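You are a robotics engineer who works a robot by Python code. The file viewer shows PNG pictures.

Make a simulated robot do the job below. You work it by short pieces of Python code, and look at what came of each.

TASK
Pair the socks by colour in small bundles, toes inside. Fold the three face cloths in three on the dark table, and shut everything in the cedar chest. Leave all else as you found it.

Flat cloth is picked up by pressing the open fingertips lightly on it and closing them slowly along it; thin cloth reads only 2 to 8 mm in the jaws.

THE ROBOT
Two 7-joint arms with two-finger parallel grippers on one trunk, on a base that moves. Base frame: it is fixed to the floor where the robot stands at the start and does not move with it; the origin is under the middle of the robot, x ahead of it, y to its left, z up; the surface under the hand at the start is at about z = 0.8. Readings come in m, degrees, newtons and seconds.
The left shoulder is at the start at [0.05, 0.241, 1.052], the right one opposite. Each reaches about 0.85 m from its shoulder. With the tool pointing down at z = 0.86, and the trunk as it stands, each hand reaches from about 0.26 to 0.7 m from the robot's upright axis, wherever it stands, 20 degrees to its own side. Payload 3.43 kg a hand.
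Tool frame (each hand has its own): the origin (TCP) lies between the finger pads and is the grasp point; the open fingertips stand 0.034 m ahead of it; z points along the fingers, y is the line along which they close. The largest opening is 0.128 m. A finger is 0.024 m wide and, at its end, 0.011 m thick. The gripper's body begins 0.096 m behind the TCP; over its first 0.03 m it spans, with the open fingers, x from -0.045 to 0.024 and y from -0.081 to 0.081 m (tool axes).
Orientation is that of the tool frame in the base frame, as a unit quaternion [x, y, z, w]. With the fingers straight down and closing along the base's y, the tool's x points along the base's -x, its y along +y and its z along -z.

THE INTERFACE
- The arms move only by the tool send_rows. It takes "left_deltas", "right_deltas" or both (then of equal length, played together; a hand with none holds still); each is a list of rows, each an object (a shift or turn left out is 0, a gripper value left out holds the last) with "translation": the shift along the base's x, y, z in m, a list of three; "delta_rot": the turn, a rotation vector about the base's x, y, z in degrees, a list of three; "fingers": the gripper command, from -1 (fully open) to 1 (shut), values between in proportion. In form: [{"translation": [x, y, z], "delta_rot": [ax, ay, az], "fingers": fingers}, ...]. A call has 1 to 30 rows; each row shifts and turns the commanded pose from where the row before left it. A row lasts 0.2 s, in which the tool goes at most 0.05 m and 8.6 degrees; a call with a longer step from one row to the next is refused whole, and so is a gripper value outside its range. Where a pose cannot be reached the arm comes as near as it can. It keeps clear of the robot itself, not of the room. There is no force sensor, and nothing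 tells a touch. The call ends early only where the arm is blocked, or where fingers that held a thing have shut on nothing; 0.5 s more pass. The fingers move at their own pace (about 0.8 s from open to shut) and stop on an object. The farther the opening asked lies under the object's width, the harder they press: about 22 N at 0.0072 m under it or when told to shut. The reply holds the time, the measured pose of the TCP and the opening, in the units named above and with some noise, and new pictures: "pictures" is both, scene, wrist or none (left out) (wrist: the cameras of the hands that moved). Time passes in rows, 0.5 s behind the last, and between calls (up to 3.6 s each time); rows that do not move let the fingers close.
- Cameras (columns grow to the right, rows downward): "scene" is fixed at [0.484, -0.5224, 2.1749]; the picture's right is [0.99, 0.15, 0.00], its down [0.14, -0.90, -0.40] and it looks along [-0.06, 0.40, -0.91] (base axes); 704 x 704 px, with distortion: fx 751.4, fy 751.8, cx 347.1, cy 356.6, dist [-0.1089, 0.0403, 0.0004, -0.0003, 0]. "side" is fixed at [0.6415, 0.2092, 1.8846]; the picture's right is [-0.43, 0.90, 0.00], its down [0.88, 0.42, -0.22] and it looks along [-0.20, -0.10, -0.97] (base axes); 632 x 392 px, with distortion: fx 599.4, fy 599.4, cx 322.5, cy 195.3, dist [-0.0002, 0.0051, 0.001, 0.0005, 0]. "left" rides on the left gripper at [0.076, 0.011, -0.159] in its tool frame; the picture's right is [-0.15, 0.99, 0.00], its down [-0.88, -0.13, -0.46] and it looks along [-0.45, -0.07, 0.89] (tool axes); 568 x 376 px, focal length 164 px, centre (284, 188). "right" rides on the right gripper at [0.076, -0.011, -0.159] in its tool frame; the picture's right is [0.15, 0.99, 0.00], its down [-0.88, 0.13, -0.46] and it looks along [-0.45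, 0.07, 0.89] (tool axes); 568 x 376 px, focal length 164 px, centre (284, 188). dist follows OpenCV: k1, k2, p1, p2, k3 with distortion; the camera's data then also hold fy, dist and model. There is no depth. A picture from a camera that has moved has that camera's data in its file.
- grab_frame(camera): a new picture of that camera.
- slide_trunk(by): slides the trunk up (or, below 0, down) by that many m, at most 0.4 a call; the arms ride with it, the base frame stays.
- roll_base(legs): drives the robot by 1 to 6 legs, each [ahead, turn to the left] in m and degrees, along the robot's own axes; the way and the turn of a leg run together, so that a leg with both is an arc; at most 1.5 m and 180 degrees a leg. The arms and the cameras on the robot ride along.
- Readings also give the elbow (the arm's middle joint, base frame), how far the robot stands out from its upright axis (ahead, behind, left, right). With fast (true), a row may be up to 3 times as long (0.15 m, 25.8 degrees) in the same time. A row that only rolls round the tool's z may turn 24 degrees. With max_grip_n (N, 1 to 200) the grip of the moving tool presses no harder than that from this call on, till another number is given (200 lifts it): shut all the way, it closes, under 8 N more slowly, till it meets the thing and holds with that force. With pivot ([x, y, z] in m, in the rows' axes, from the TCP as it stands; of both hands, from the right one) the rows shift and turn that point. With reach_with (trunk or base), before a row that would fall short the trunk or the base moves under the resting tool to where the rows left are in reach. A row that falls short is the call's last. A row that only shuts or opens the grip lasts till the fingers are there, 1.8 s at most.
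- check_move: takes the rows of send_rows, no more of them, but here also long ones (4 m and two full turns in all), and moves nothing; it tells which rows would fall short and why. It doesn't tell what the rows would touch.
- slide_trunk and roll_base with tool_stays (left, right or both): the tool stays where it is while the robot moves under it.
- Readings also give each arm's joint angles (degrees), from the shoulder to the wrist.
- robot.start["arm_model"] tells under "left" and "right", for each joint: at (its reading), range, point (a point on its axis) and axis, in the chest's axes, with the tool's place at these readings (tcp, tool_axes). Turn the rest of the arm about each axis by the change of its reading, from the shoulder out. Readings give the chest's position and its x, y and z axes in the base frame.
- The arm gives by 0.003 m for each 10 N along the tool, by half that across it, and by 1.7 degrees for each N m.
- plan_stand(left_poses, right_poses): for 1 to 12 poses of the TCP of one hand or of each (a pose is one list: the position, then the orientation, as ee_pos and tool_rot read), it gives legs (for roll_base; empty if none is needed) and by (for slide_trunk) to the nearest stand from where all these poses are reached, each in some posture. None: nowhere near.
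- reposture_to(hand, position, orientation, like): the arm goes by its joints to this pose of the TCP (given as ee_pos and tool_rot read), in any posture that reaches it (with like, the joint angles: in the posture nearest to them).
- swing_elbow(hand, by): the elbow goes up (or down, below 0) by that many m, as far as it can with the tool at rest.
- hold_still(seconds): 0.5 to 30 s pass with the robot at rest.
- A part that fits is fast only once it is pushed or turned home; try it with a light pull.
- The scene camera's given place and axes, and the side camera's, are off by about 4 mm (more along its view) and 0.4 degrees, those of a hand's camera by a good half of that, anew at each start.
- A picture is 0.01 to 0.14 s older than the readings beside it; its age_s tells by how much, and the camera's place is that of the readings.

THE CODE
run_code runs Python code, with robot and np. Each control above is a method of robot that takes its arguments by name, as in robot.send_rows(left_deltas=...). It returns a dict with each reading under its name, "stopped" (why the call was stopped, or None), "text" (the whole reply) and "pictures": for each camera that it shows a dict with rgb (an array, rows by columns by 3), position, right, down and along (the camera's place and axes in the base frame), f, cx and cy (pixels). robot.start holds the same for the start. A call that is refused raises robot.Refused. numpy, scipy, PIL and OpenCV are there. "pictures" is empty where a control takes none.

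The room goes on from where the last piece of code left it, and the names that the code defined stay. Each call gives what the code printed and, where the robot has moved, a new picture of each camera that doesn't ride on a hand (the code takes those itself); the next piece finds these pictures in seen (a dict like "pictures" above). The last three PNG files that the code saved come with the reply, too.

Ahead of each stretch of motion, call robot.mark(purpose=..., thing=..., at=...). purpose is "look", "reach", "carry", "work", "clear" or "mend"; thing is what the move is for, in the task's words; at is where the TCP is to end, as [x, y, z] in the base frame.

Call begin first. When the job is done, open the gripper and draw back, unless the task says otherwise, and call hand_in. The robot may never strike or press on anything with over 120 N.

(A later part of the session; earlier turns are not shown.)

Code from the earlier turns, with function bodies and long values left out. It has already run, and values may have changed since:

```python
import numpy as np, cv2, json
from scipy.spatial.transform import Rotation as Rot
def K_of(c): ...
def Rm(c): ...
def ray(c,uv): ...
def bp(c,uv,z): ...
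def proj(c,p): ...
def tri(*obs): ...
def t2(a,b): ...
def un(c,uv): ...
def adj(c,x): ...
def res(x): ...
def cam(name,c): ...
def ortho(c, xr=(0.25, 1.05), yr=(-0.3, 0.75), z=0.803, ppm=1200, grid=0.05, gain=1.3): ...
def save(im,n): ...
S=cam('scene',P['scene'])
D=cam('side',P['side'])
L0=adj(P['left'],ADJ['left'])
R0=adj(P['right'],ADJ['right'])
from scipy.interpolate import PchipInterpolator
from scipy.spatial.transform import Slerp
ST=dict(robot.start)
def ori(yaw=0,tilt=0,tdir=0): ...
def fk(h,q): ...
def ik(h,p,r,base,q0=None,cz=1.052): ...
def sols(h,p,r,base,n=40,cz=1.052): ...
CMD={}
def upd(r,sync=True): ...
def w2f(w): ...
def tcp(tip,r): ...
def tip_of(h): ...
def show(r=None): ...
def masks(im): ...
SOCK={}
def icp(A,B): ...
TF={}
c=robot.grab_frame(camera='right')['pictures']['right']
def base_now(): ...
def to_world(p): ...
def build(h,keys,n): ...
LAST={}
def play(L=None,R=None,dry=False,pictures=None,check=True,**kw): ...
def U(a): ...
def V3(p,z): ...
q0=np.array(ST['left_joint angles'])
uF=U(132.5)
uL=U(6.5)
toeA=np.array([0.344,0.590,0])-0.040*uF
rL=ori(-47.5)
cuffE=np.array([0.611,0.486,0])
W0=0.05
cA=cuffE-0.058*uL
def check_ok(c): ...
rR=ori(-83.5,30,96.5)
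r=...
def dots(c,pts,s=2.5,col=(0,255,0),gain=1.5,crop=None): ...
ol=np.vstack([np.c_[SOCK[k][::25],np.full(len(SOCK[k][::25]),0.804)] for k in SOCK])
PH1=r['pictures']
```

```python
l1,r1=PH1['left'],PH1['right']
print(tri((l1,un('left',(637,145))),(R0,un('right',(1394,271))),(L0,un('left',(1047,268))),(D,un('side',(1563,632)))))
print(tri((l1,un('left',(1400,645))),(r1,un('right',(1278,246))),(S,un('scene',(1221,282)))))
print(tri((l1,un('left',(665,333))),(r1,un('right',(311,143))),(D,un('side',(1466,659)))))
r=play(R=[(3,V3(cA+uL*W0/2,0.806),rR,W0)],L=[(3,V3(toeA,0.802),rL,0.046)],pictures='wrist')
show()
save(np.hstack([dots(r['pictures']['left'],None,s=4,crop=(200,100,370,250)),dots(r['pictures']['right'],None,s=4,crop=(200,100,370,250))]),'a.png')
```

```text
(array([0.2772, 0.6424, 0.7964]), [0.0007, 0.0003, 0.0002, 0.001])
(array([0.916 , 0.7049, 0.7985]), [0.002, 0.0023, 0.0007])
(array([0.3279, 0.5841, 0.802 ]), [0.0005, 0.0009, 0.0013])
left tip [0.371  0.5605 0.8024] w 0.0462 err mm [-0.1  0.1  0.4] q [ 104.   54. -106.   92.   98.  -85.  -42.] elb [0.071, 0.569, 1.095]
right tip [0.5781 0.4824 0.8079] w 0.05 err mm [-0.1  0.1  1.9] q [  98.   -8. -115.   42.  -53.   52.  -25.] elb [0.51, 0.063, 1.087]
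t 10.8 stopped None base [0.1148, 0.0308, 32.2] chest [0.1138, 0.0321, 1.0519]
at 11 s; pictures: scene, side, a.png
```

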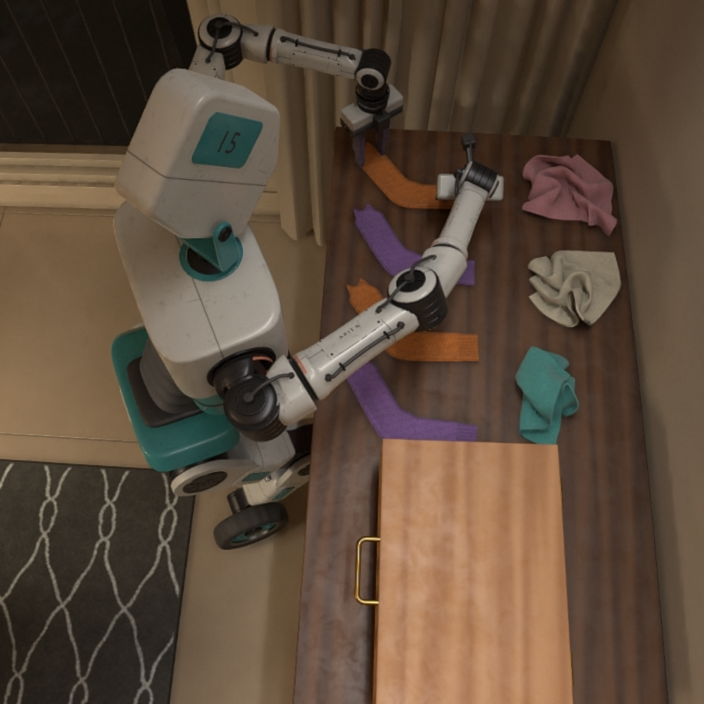

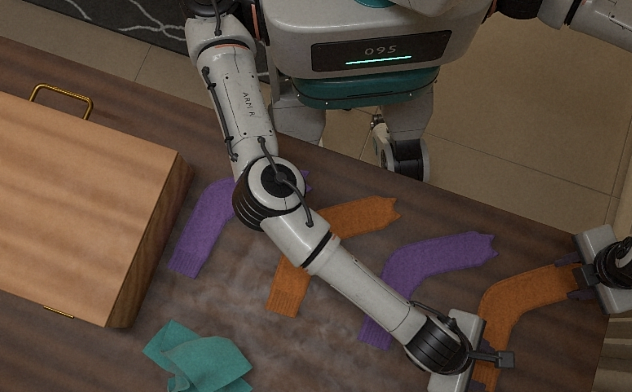

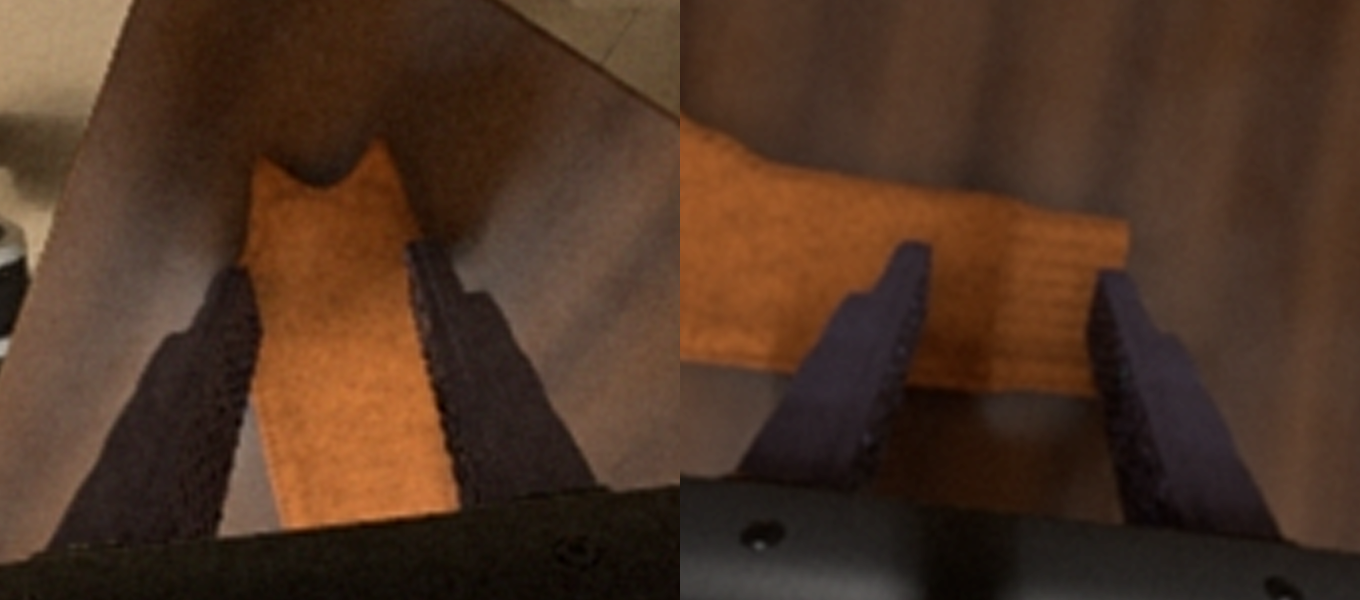

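```python
r=play(R=[(1,V3(cA+uL*W0/2,0.806),None,0.043)]+[(1+i,V3(cA+uL*(W0/2-0.0031*i),0.806),None,max(0.043-0.0072*i,0)) for i in range(1,8)]+[(9,None,None,0.0)],
       L=[(1,V3(toeA,0.8005),None,0.046),(7,None,None,0.0),(9,None,None,0.0)],pictures='wrist')
show()
def wr(r,s=4,crop=(170,70,400,260)):
    return np.hstack([dots(r['pictures'][h],None,s=s,crop=crop) for h in('left','right') if h in r['pictures']])
save(wr(r,3.5),'a.png')
```

```text
left tip [0.3708 0.5606 0.8022] w 0.0048 err mm [-0.2  0.1  1.7] q [ 104.   54. -106.   92.   98.  -85.  -42.] elb [0.071, 0.569, 1.094]
right tip [0.557  0.4795 0.8081] w 0.0037 err mm [ 0.4 -0.3  2.1] q [ 100.   -6. -116.   49.  -54.   48.  -19.] elb [0.514, 0.056, 1.099]
t 12.8 stopped None base [0.1148, 0.0308, 32.2] chest [0.1138, 0.0321, 1.0517]
at 13 s; pictures: scene, side, a.png
```

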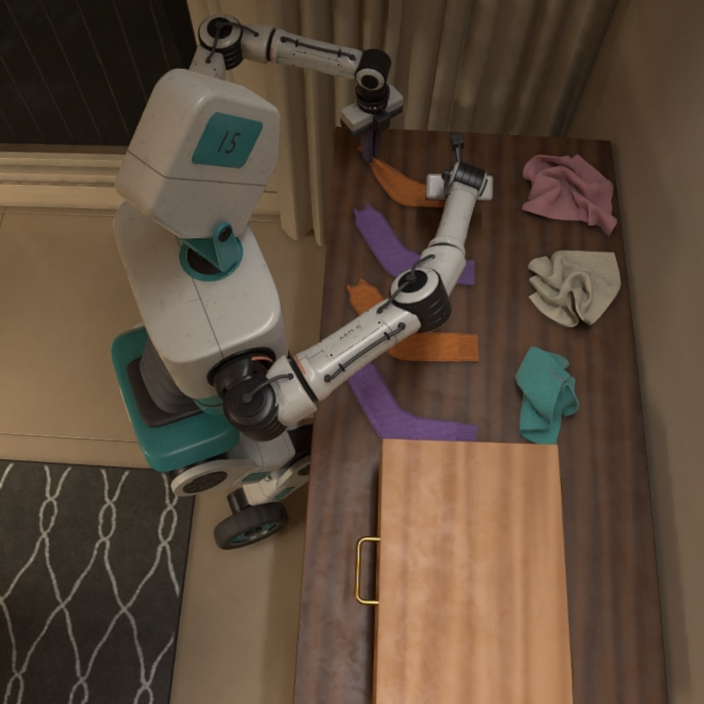

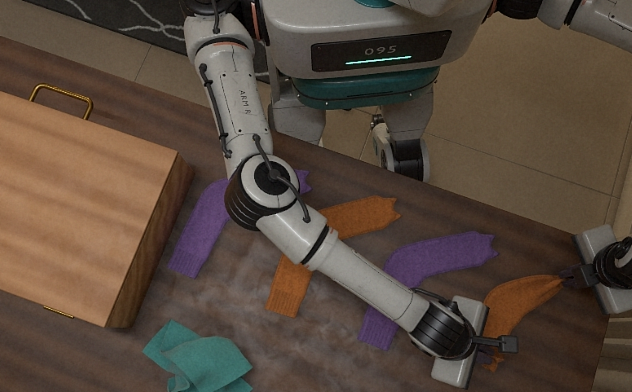

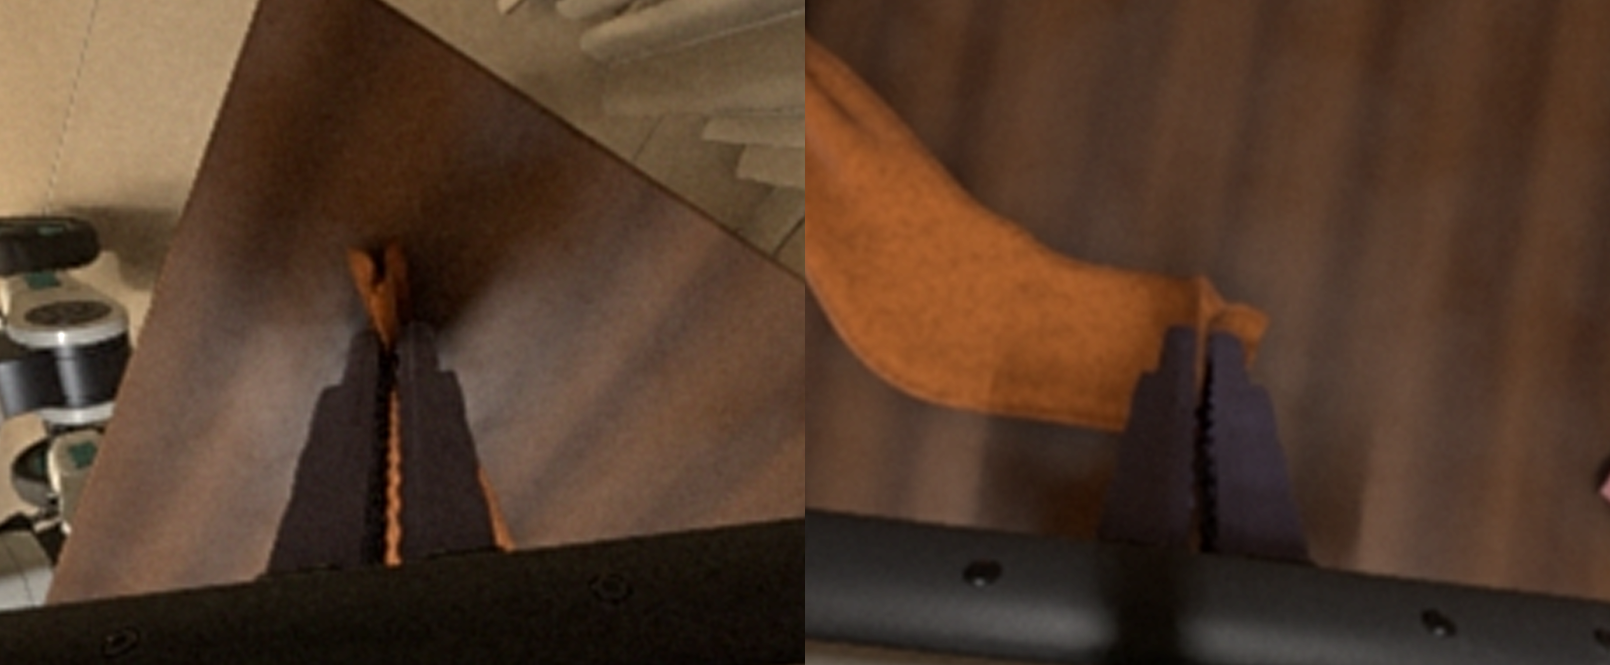

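```python
def tipc(h): return CMD[h][0]+0.034*CMD[h][1].apply([0,0,1])
aL,aR=tipc('left'),tipc('right')
bL,bR=V3(TF['o2','o1'](aL[:2]),aL[2]),V3(TF['o2','o1'](aR[:2]),aR[2])
nH=np.array([-0.395,-0.919,0]);Z=np.array([0,0,1.])
rz=Rot.from_euler('z',-1.1,degrees=True)
print(bL,bR)
robot.mark(purpose='carry',thing='orange sock',at=tcp(bR,rR).tolist())
def pathk(a,b,r): return [(5,a+Z*0.085+np.array([0,-0.025,0]),None,0),(9,a+(b-a)*.4+Z*0.11,None,0),(18,b+nH*0.04+Z*0.095,rz*r,0)]
r=play(L=pathk(aL,bL,rL),R=pathk(aR,bR,rR),pictures='wrist')
show()
save(dots(r['pictures']['left'],ol,s=2),'a.png');save(dots(r['pictures']['right'],ol,s=2),'b.png')
```

```text
[0.408  0.2024 0.8005] [0.592  0.1181 0.806 ]
left tip [0.3925 0.1658 0.8957] w 0.0048 err mm [0.2 0.3 0.2] q [118.   8. -94. 108. 117. -82.  17.] elb [0.25, 0.429, 1.196]
right tip [0.5762 0.0806 0.9009] w 0.0037 err mm [ 0.  -0.7 -0. ] q [ 136.   71. -125.  122.  -64.   62.  -19.] elb [0.511, -0.344, 1.127]
t 16.8 stopped None base [0.1148, 0.0308, 32.2] chest [0.114, 0.0325, 1.0518]
at 17 s; pictures: scene, side, a.png, b.png
```

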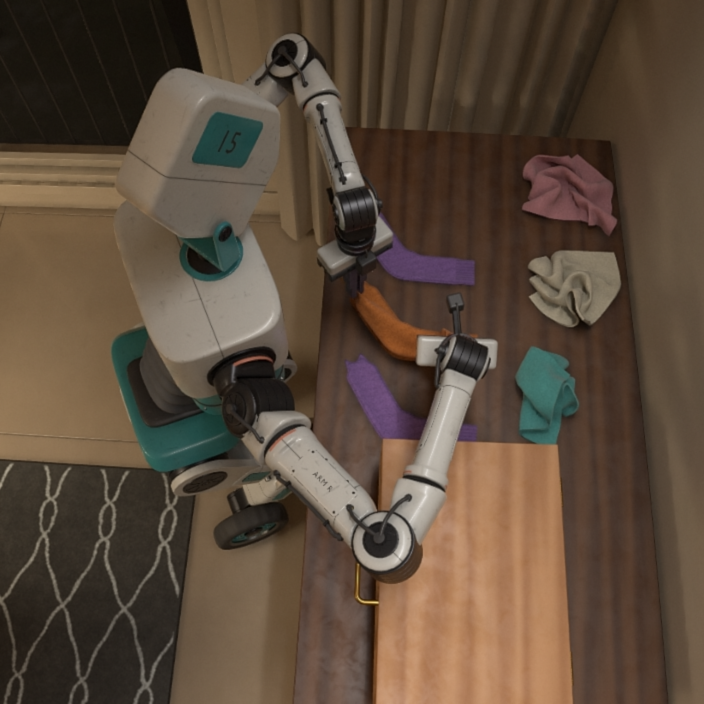

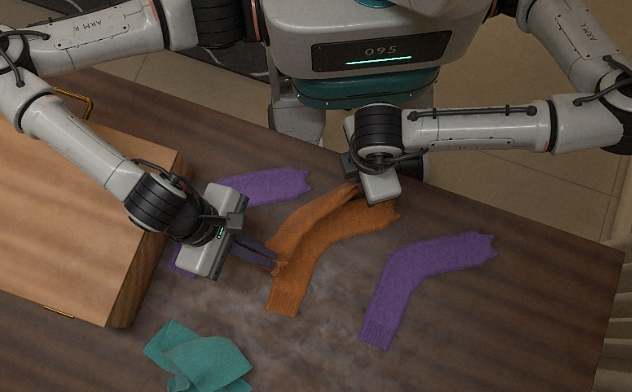

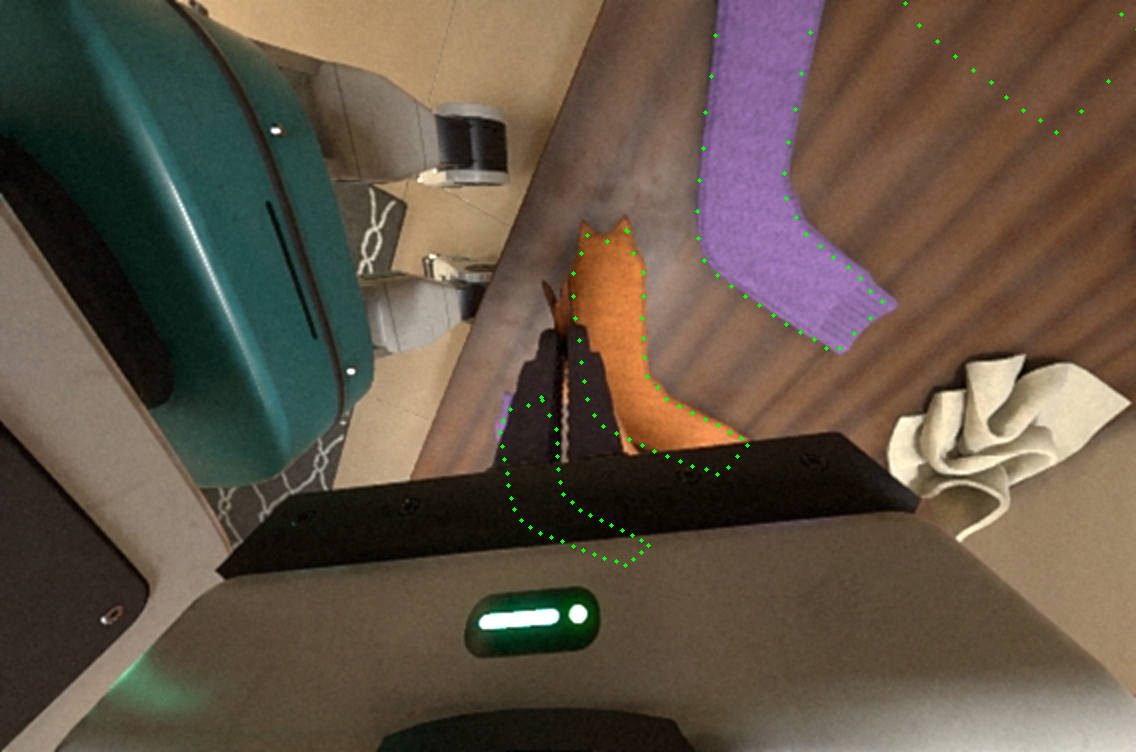

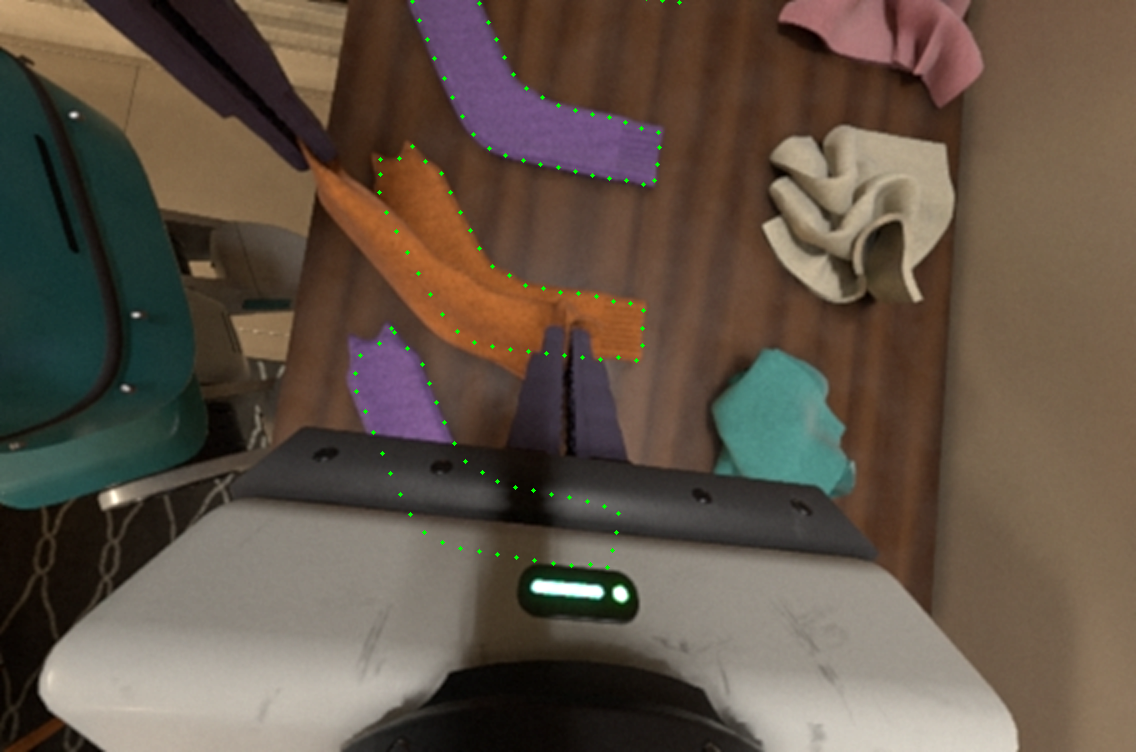

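```python
def zoom(c,p,half=70,s=6,gain=1.4):
    u,v=proj(c,np.array(p,float));u0,v0=int(u-half),int(v-half)
    im=cv2.copyMakeBorder(c['rgb'],300,300,300,300,cv2.BORDER_CONSTANT)[v0+300:v0+300+2*half,u0+300:u0+300+2*half]
    im=np.clip(cv2.resize(im,None,fx=s,fy=s,interpolation=cv2.INTER_CUBIC).astype(float)*gain,0,255).astype('u1')
    return im,(lambda x,y:np.array([u0+(x+.5)/s-.5,v0+(y+.5)/s-.5]))
def fixed():
    return cam('scene',robot.grab_frame(camera='scene')['pictures']['scene']),cam('side',robot.grab_frame(camera='side')['pictures']['side'])
Sc,Dc=cam('scene',seen['scene']),cam('side',seen['side'])
a,fa=zoom(Sc,[0.48,0.12,0.85],80,5);b,fb=zoom(Dc,[0.48,0.12,0.85],80,5)
save(np.hstack([a,b]),'a.png')
PH2=r['pictures']
```

```text
at 17 s; pictures: a.png
```

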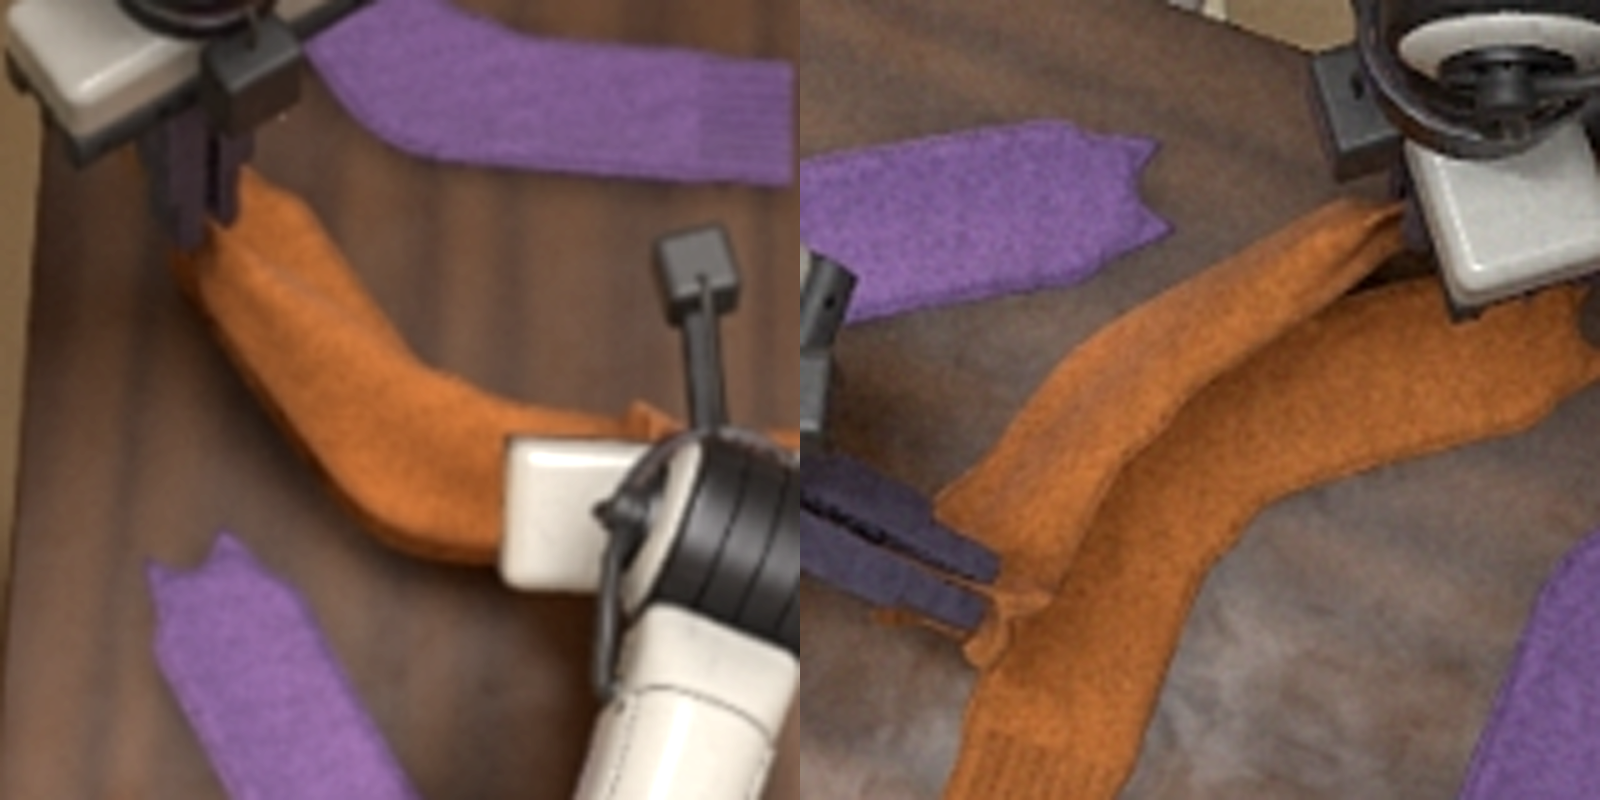

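```python
print(tri((Sc,fa(365,505)),(Dc,fb(275,355))))
dz=0.0035
r=play(L=[(4,bL+nH*0.032+Z*0.055,None,0),(8,bL+nH*0.006+Z*0.022,None,0),(11,bL+Z*dz,None,0)],
       R=[(4,bR+nH*0.032+Z*0.055,None,0),(8,bR+nH*0.006+Z*0.022,None,0),(11,bR+Z*dz,None,0)],pictures='wrist')
show()
save(dots(r['pictures']['left'],ol,s=2),'a.png');save(dots(r['pictures']['right'],ol,s=2),'b.png')
```

```text
(array([0.4772, 0.073 , 0.8505]), [0.0069, 0.0069])
left tip [0.4081 0.2021 0.8048] w 0.0048 err mm [ 0.1 -0.1  0.8] q [ 109.   11. -104.  110.  105.  -74.   14.] elb [0.257, 0.452, 1.1499]
right tip [0.5922 0.1174 0.8103] w 0.0037 err mm [ 0.2 -0.7  0.8] q [ 117.   64. -124.  118.  -75.   48.  -18.] elb [0.544, -0.304, 1.112]
t 19.4 stopped None base [0.1148, 0.0308, 32.2] chest [0.1138, 0.0323, 1.0522]
at 19 s; pictures: scene, side, a.png, b.png
```

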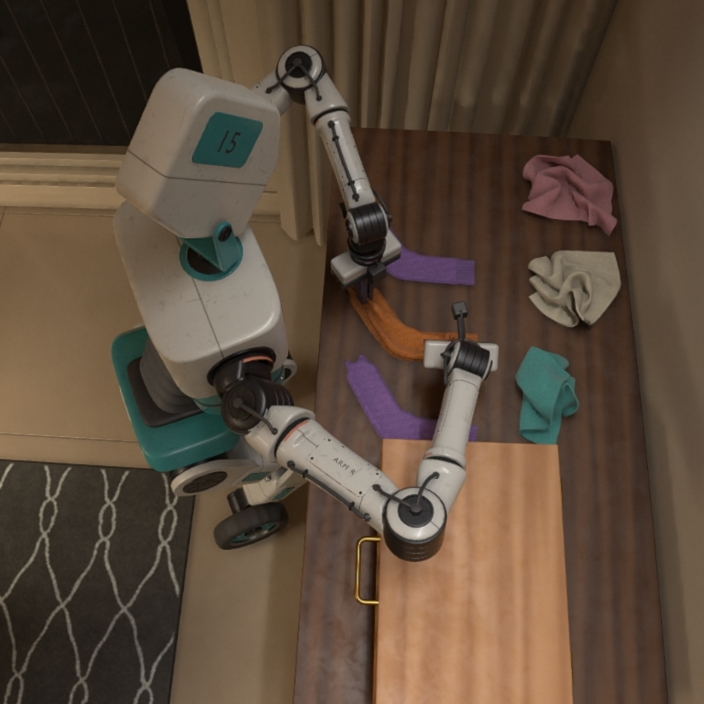

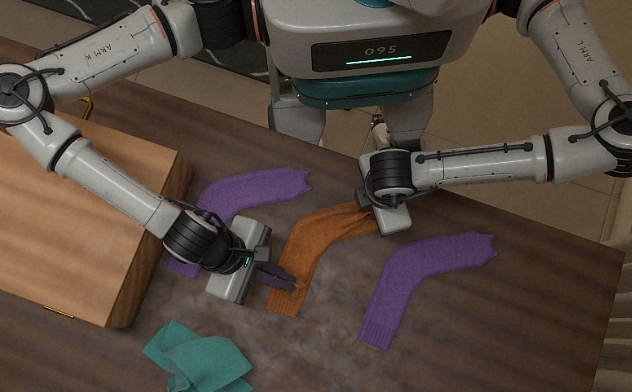

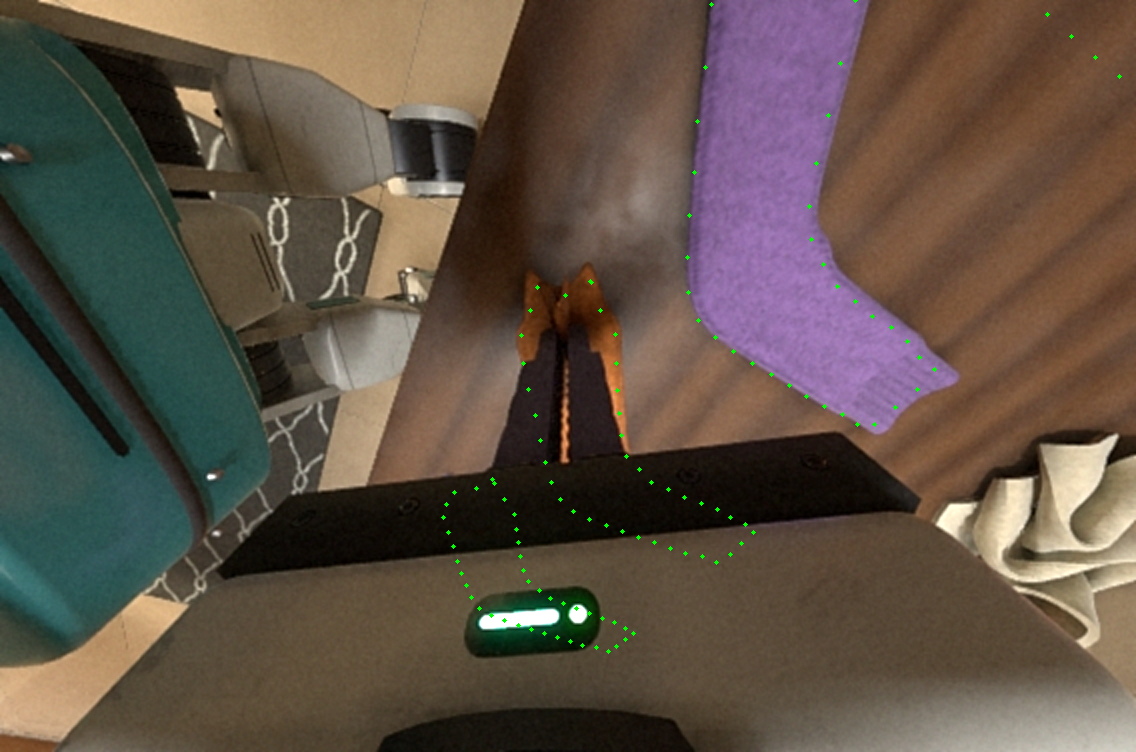

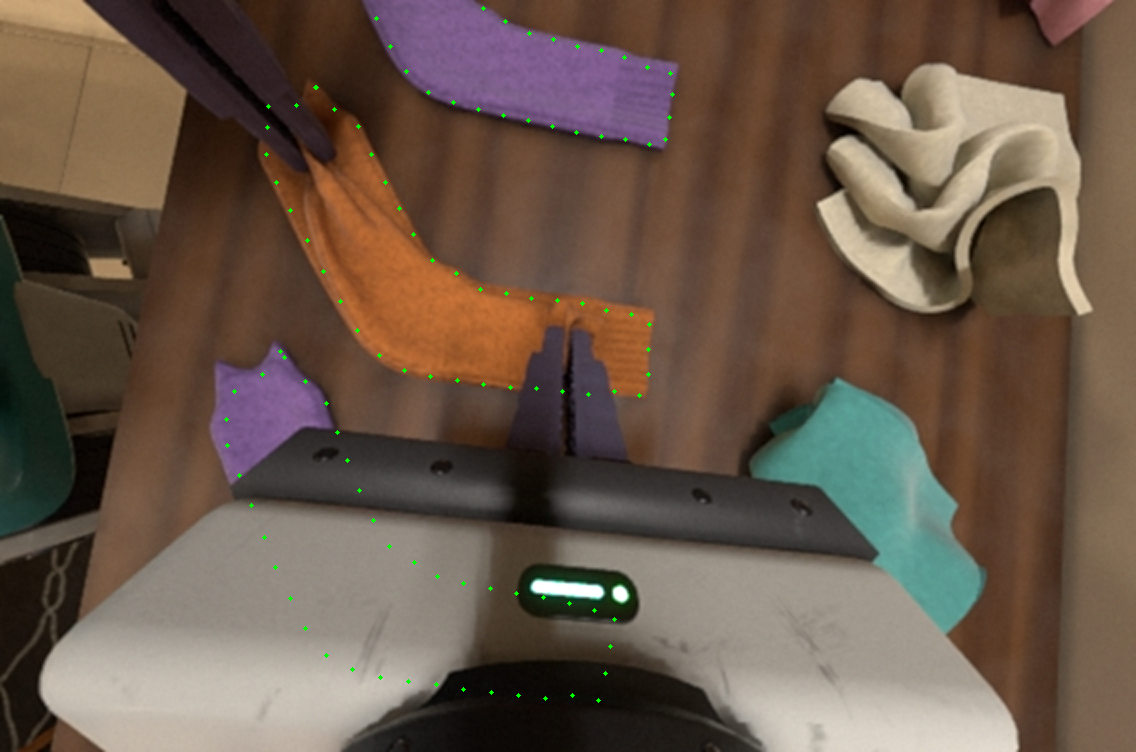

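```python
uL1=U(5.4);uF1=U(131.4)
c0=tipc('right');t0=tipc('left')
T1=V3(TF['o2','o1']([0.344,0.590]),0);print(T1)
robot.mark(purpose='clear',thing='orange sock',at=[0.68,0.06,0.93])
Rk=[(1,c0,None,0.011)]+[(1+i,c0+uL1*0.0036*i,None,min(0.011+0.0072*i,0.054)) for i in range(1,8)]+[(11,c0+uL1*0.03+Z*0.035+np.array([0,-.012,0]),CMD['right'][1],None),(21,np.array([0.68,0.05,0.90]),ori(-110),0.06)]
Lk=[(1,t0,None,0.011),(6,None,None,0.05),(8,t0,None,None),(10,t0+Z*0.025,CMD['left'][1],None),(22,V3(T1-uF1*0.02,0.845),ori(-138.6),0.062)]
r=play(L=Lk,R=Rk,pictures='wrist')
show()
def views(p,half=80,s=5,name='a.png'):
    global Sc,Dc,fa,fb
    Sc,Dc=fixed()
    a,fa=zoom(Sc,p,half,s);b,fb=zoom(Dc,p,half,s);save(np.hstack([a,b]),name)
views([0.5,0.15,0.8],100,4)
save(dots(r['pictures']['left'],ol,s=2),'b.png');save(dots(r['pictures']['right'],ol,s=2),'c.png')
```

```text
[0.3815 0.2324 0.    ]
left max step 0.013 8.8
Traceback (most recent call last):
  File "code18", line 8, in <module>
    r=play(L=Lk,R=Rk,pictures='wrist')
  File "code10", line 40, in play
    r=robot.send_rows(**args,**kw);upd(r,sync=False);LAST['r']=r
Refused: row 13 steps farther than a row can; nothing moved
at 19 s; pictures: scene, side
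```

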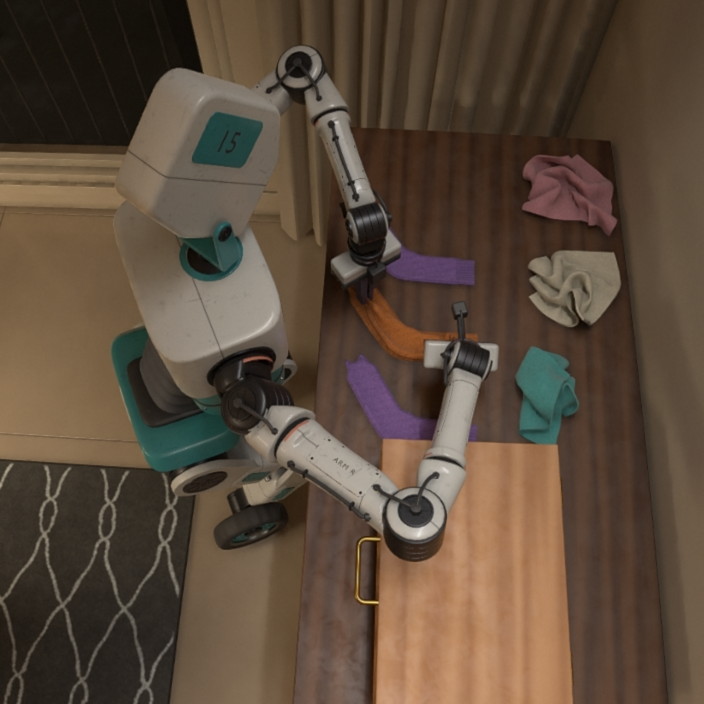

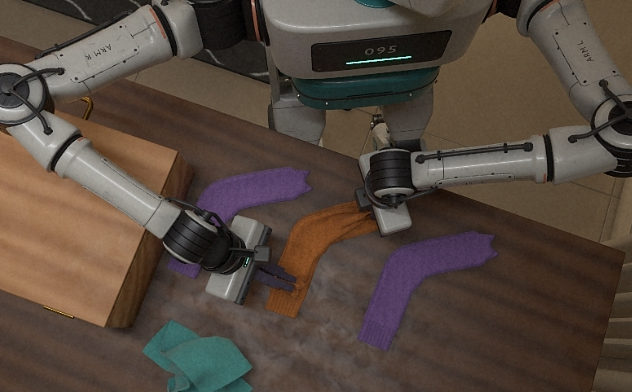

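```python
def views(p,half=80,s=5,name='a.png'):
    global Sc,Dc,fa,fb
    Sc,Dc=fixed()
    a,fa=zoom(Sc,p,half,s);b,fb=zoom(Dc,p,half,s);save(np.hstack([a,b]),name)
Lk[-1]=(23,)+Lk[-1][1:]
r=play(L=Lk,R=Rk,pictures='wrist')
show()
views([0.5,0.15,0.8],100,4)
save(dots(r['pictures']['left'],ol,s=2),'b.png');save(dots(r['pictures']['right'],ol,s=2),'c.png')
```

```text
left tip [0.3951 0.2177 0.8455] w 0.0622 err mm [0.5 0.5 0.5] q [106.  17. -93. 112. 105. -85. -76.] elb [0.241, 0.476, 1.134]
right tip [0.6804 0.0496 0.9008] w 0.0595 err mm [ 0.5 -0.4  0.8] q [ 128.   45. -124.   90.  -64.   85.   -2.] elb [0.553, -0.222, 1.187]
t 25.1 stopped None base [0.1148, 0.0308, 32.2] chest [0.114, 0.0324, 1.0517]
at 25 s; pictures: scene, side, a.png, b.png, c.png
```

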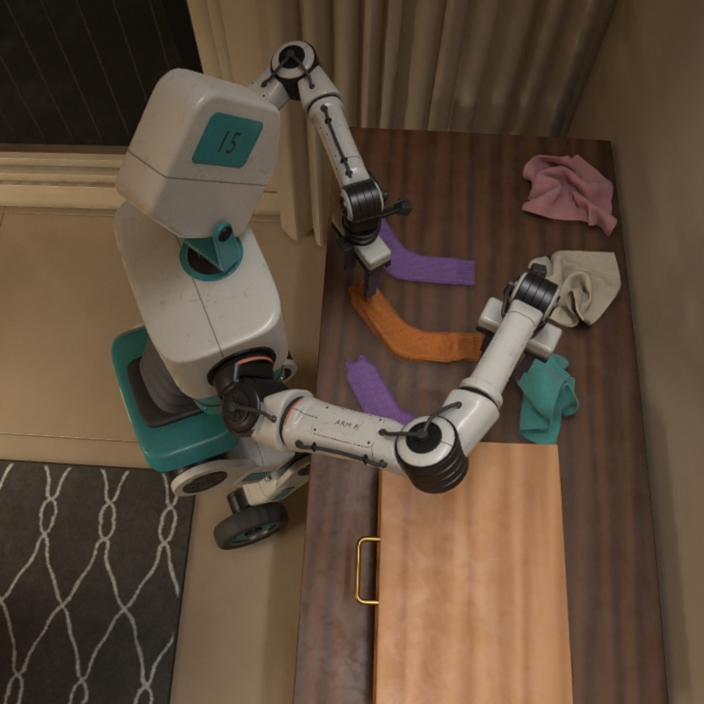

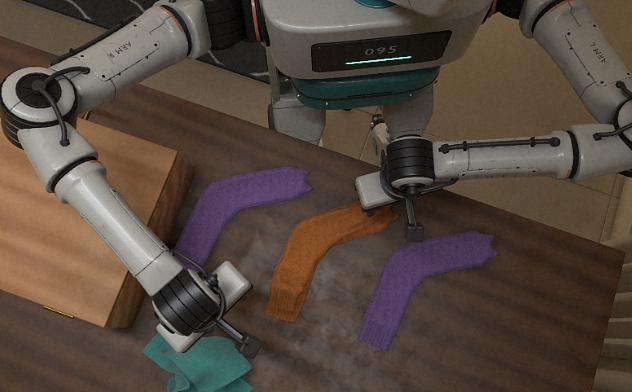

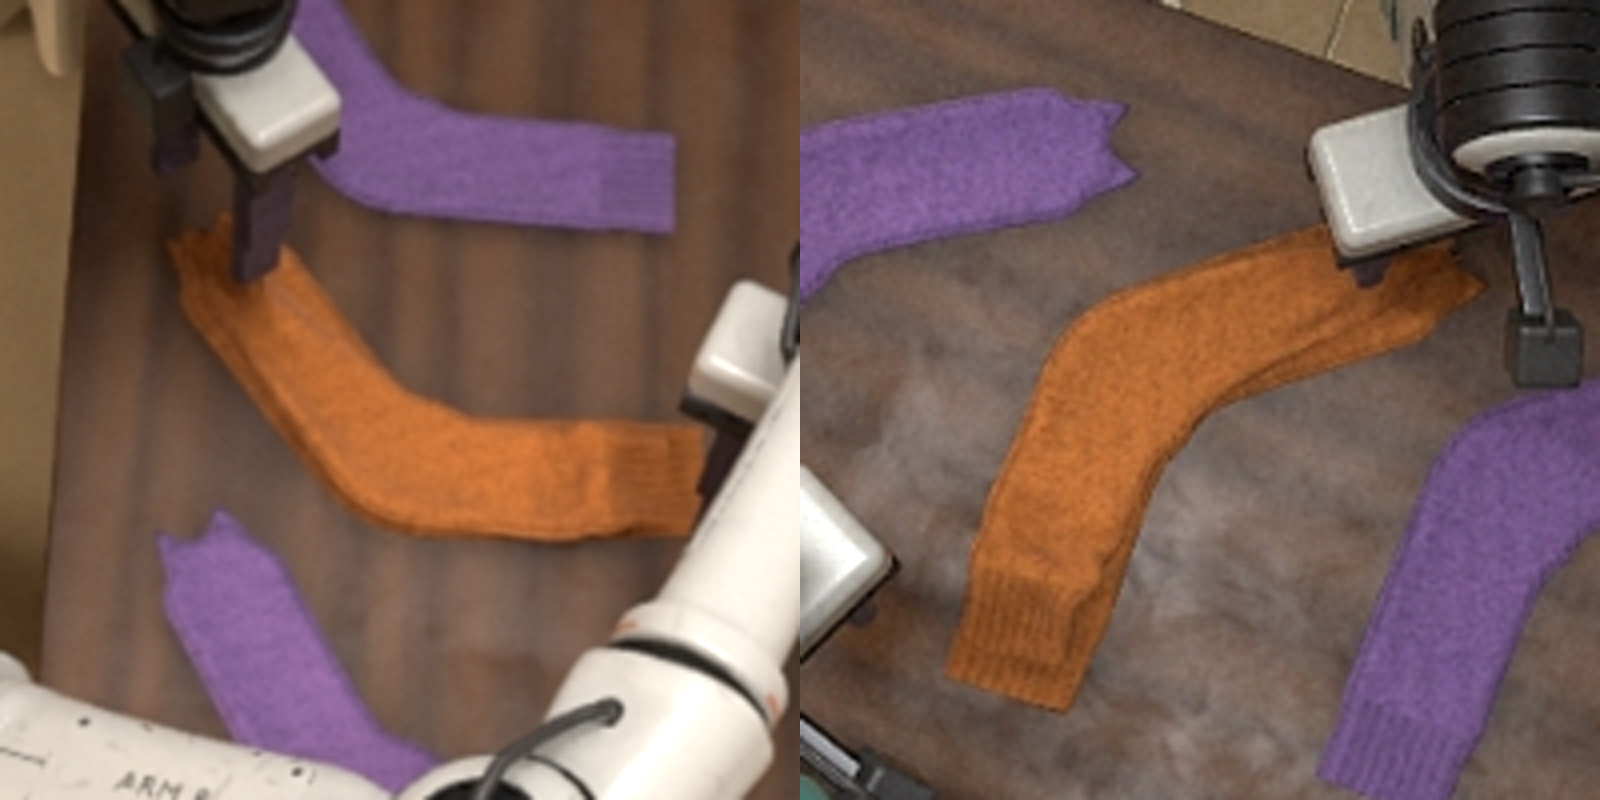

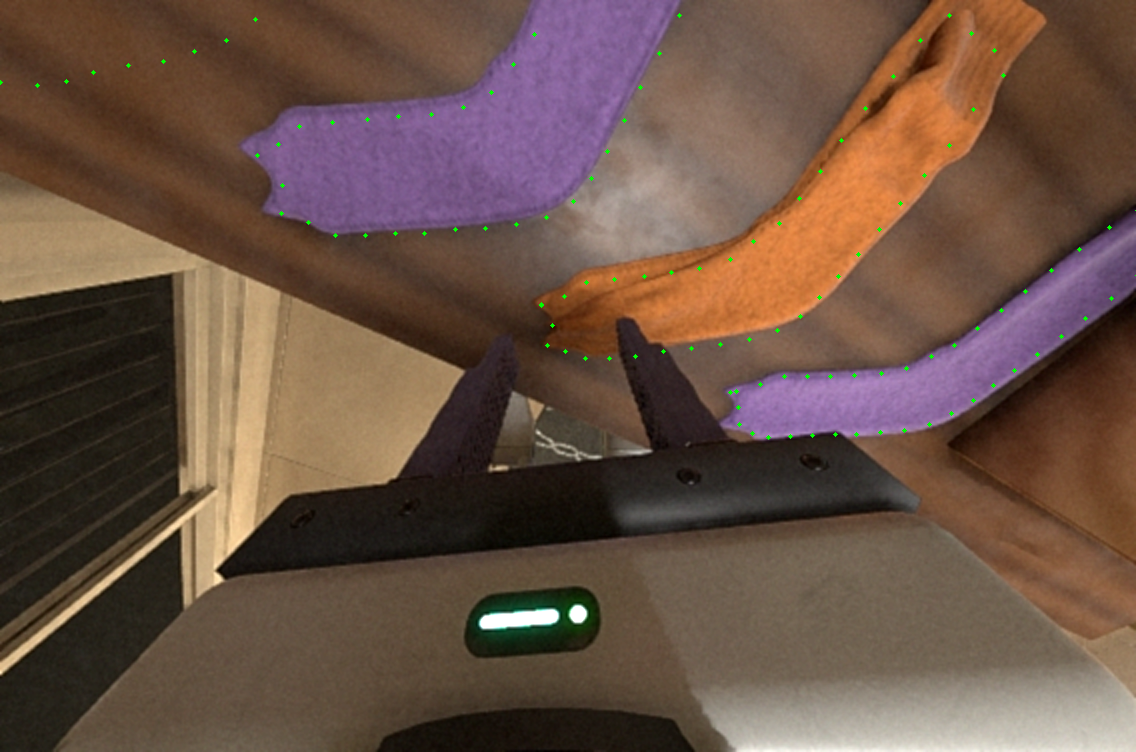

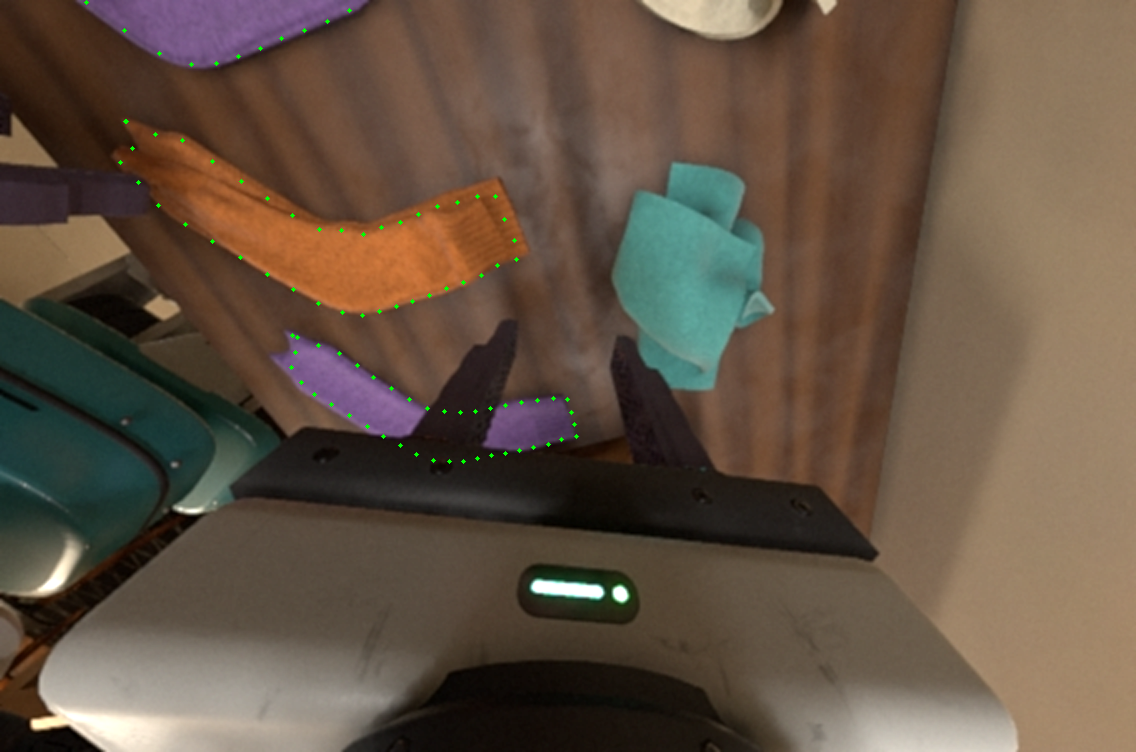

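```python
def sweep(k0,A,u,w0,z0,z1=None,n=7,wend=0.006):
    """keys: inner finger rests at A, the outer one sweeps in from A+u*w0; rows k0+1..k0+n+2"""
    z1=z0 if z1 is None else z1;ks=[]
    for i in range(0,n+2):
        wcmd=max(w0*(1-(i+1)/n),0);wact=max(w0*(1-i/n),wend)
        if wcmd<0.004: wcmd=0
        ks.append((k0+1+i,V3(A+u*wact/2,z0+(z1-z0)*min(i/n,1)),None,wcmd))
    return ks
w0=0.052;A=T1+uF1*0.003-uF1*w0
rT=ori(-138.6,5,131.4+180)
robot.mark(purpose='reach',thing='orange socks, toes',at=tcp(V3(A,0.803),rT).tolist())
r=play(L=[(5,V3(A+uF1*w0/2,0.8012),rT,w0)]+sweep(6,A,uF1,w0,0.8012,0.8022),pictures='wrist')
show()
views([0.42,0.19,0.8],60,6)
save(dots(r['pictures']['left'],None,s=5,crop=(200,100,420,230)),'b.png')
```

```text
left tip [0.4122 0.1987 0.804 ] w 0.0071 err mm [0.1 1.  1.8] q [100.  16. -96. 113.  96. -78. -74.] elb [0.249, 0.478, 1.103]
right tip [0.68   0.0496 0.9003] w 0.0595 err mm [ 0.  -0.5  0.3] q [ 128.   45. -124.   90.  -64.   85.   -2.] elb [0.553, -0.222, 1.186]
t 28.7 stopped None base [0.1148, 0.0308, 32.2] chest [0.1136, 0.0324, 1.0517]
at 29 s; pictures: scene, side, a.png, b.png
```

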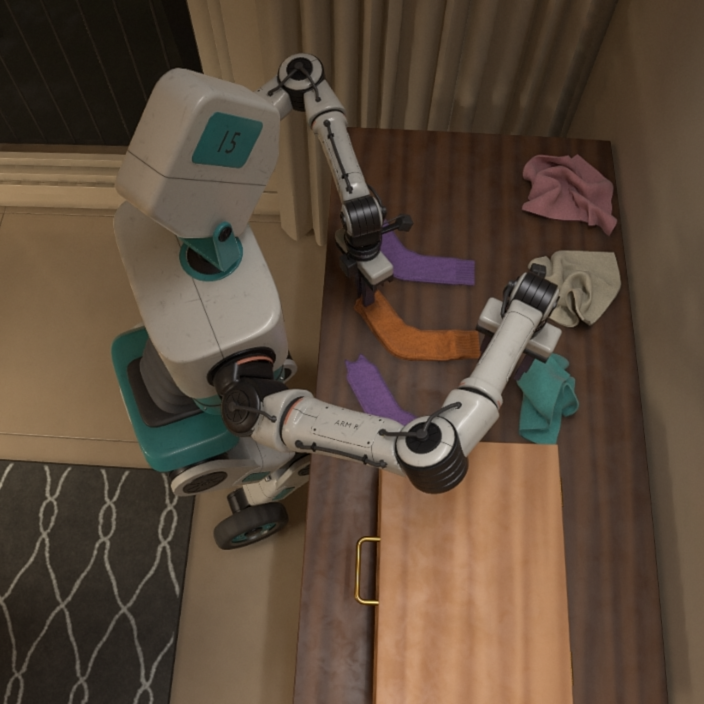

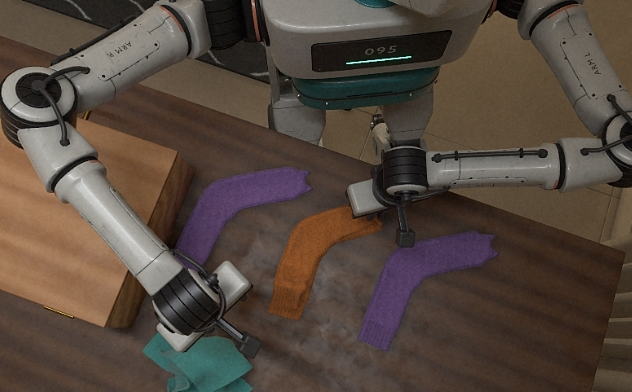

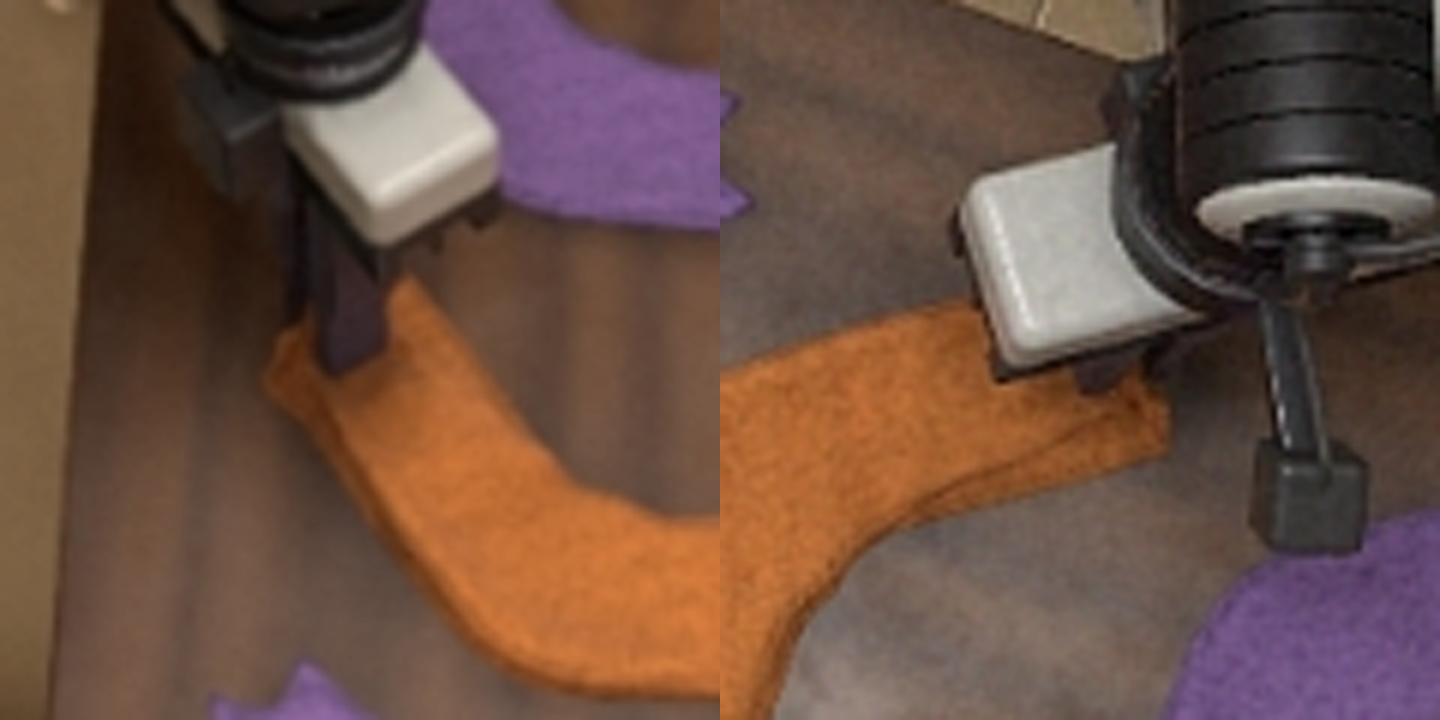

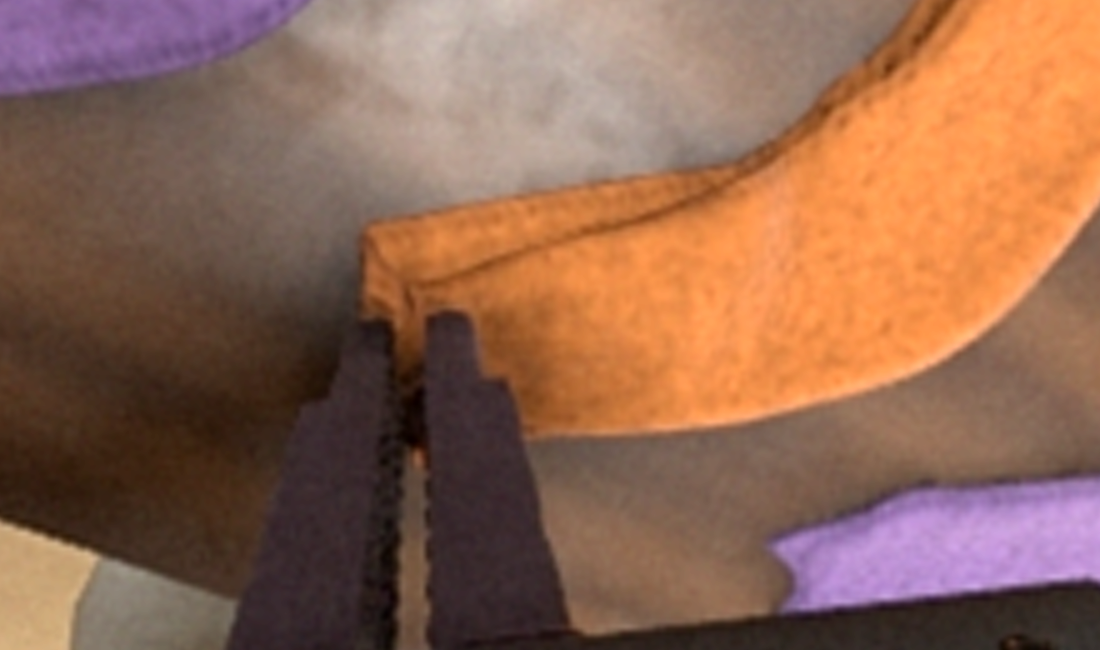

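```python
H1=np.array([0.488,0.114,0]);F=H1+uF1*0.038;G=np.array([0.513,0.119,0]);P0=tipc('left')
robot.mark(purpose='work',thing='orange socks, toes folded in',at=[0.513,0.119,0.848])
Lk=[(3,V3(P0+(F-P0)*0.22,0.838),None,0),(6,V3(P0+(F-P0)*0.85,0.864),None,0),(9,V3(F+(G-F)*0.6,0.848),None,0),(13,V3(G,0.815),ori(-114,8,157),0)]
r=play(L=Lk,pictures='wrist')
show()
views([0.5,0.13,0.8],60,6)
save(dots(r['pictures']['left'],None,s=5,crop=(170,70,420,230)),'b.png')
c=robot.grab_frame(camera='right')['pictures']['right'];save(zoom(c,[0.51,0.12,0.81],80,5)[0],'c.png')
```

```text
CHECK: left hand would fall short: row 13 (row 13: the arm would meet the robot's body; short by 0.005 m and 1.0 degrees; no clear posture reaches the last pose from here; it does with the base 0.1 m ahead and 0.0 to the left; it does with the tool turned by [5.0, -14.0, -1.0] degrees about the base axes; with reach_with the robot looks for a place from which the rows are in reach)
Traceback (most recent call last):
  File "code21", line 5, in <module>
    r=play(L=Lk,pictures='wrist')
  File "code10", line 38, in play
    if not check_ok(c): print('CHECK:',c['text']);raise RuntimeError('check failed')
                                                  ^^^^^^^^^^^^^^^^^^^^^^^^^^^^^^^^^^
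RuntimeError: check failed
at 29 s; pictures: scene, side
```

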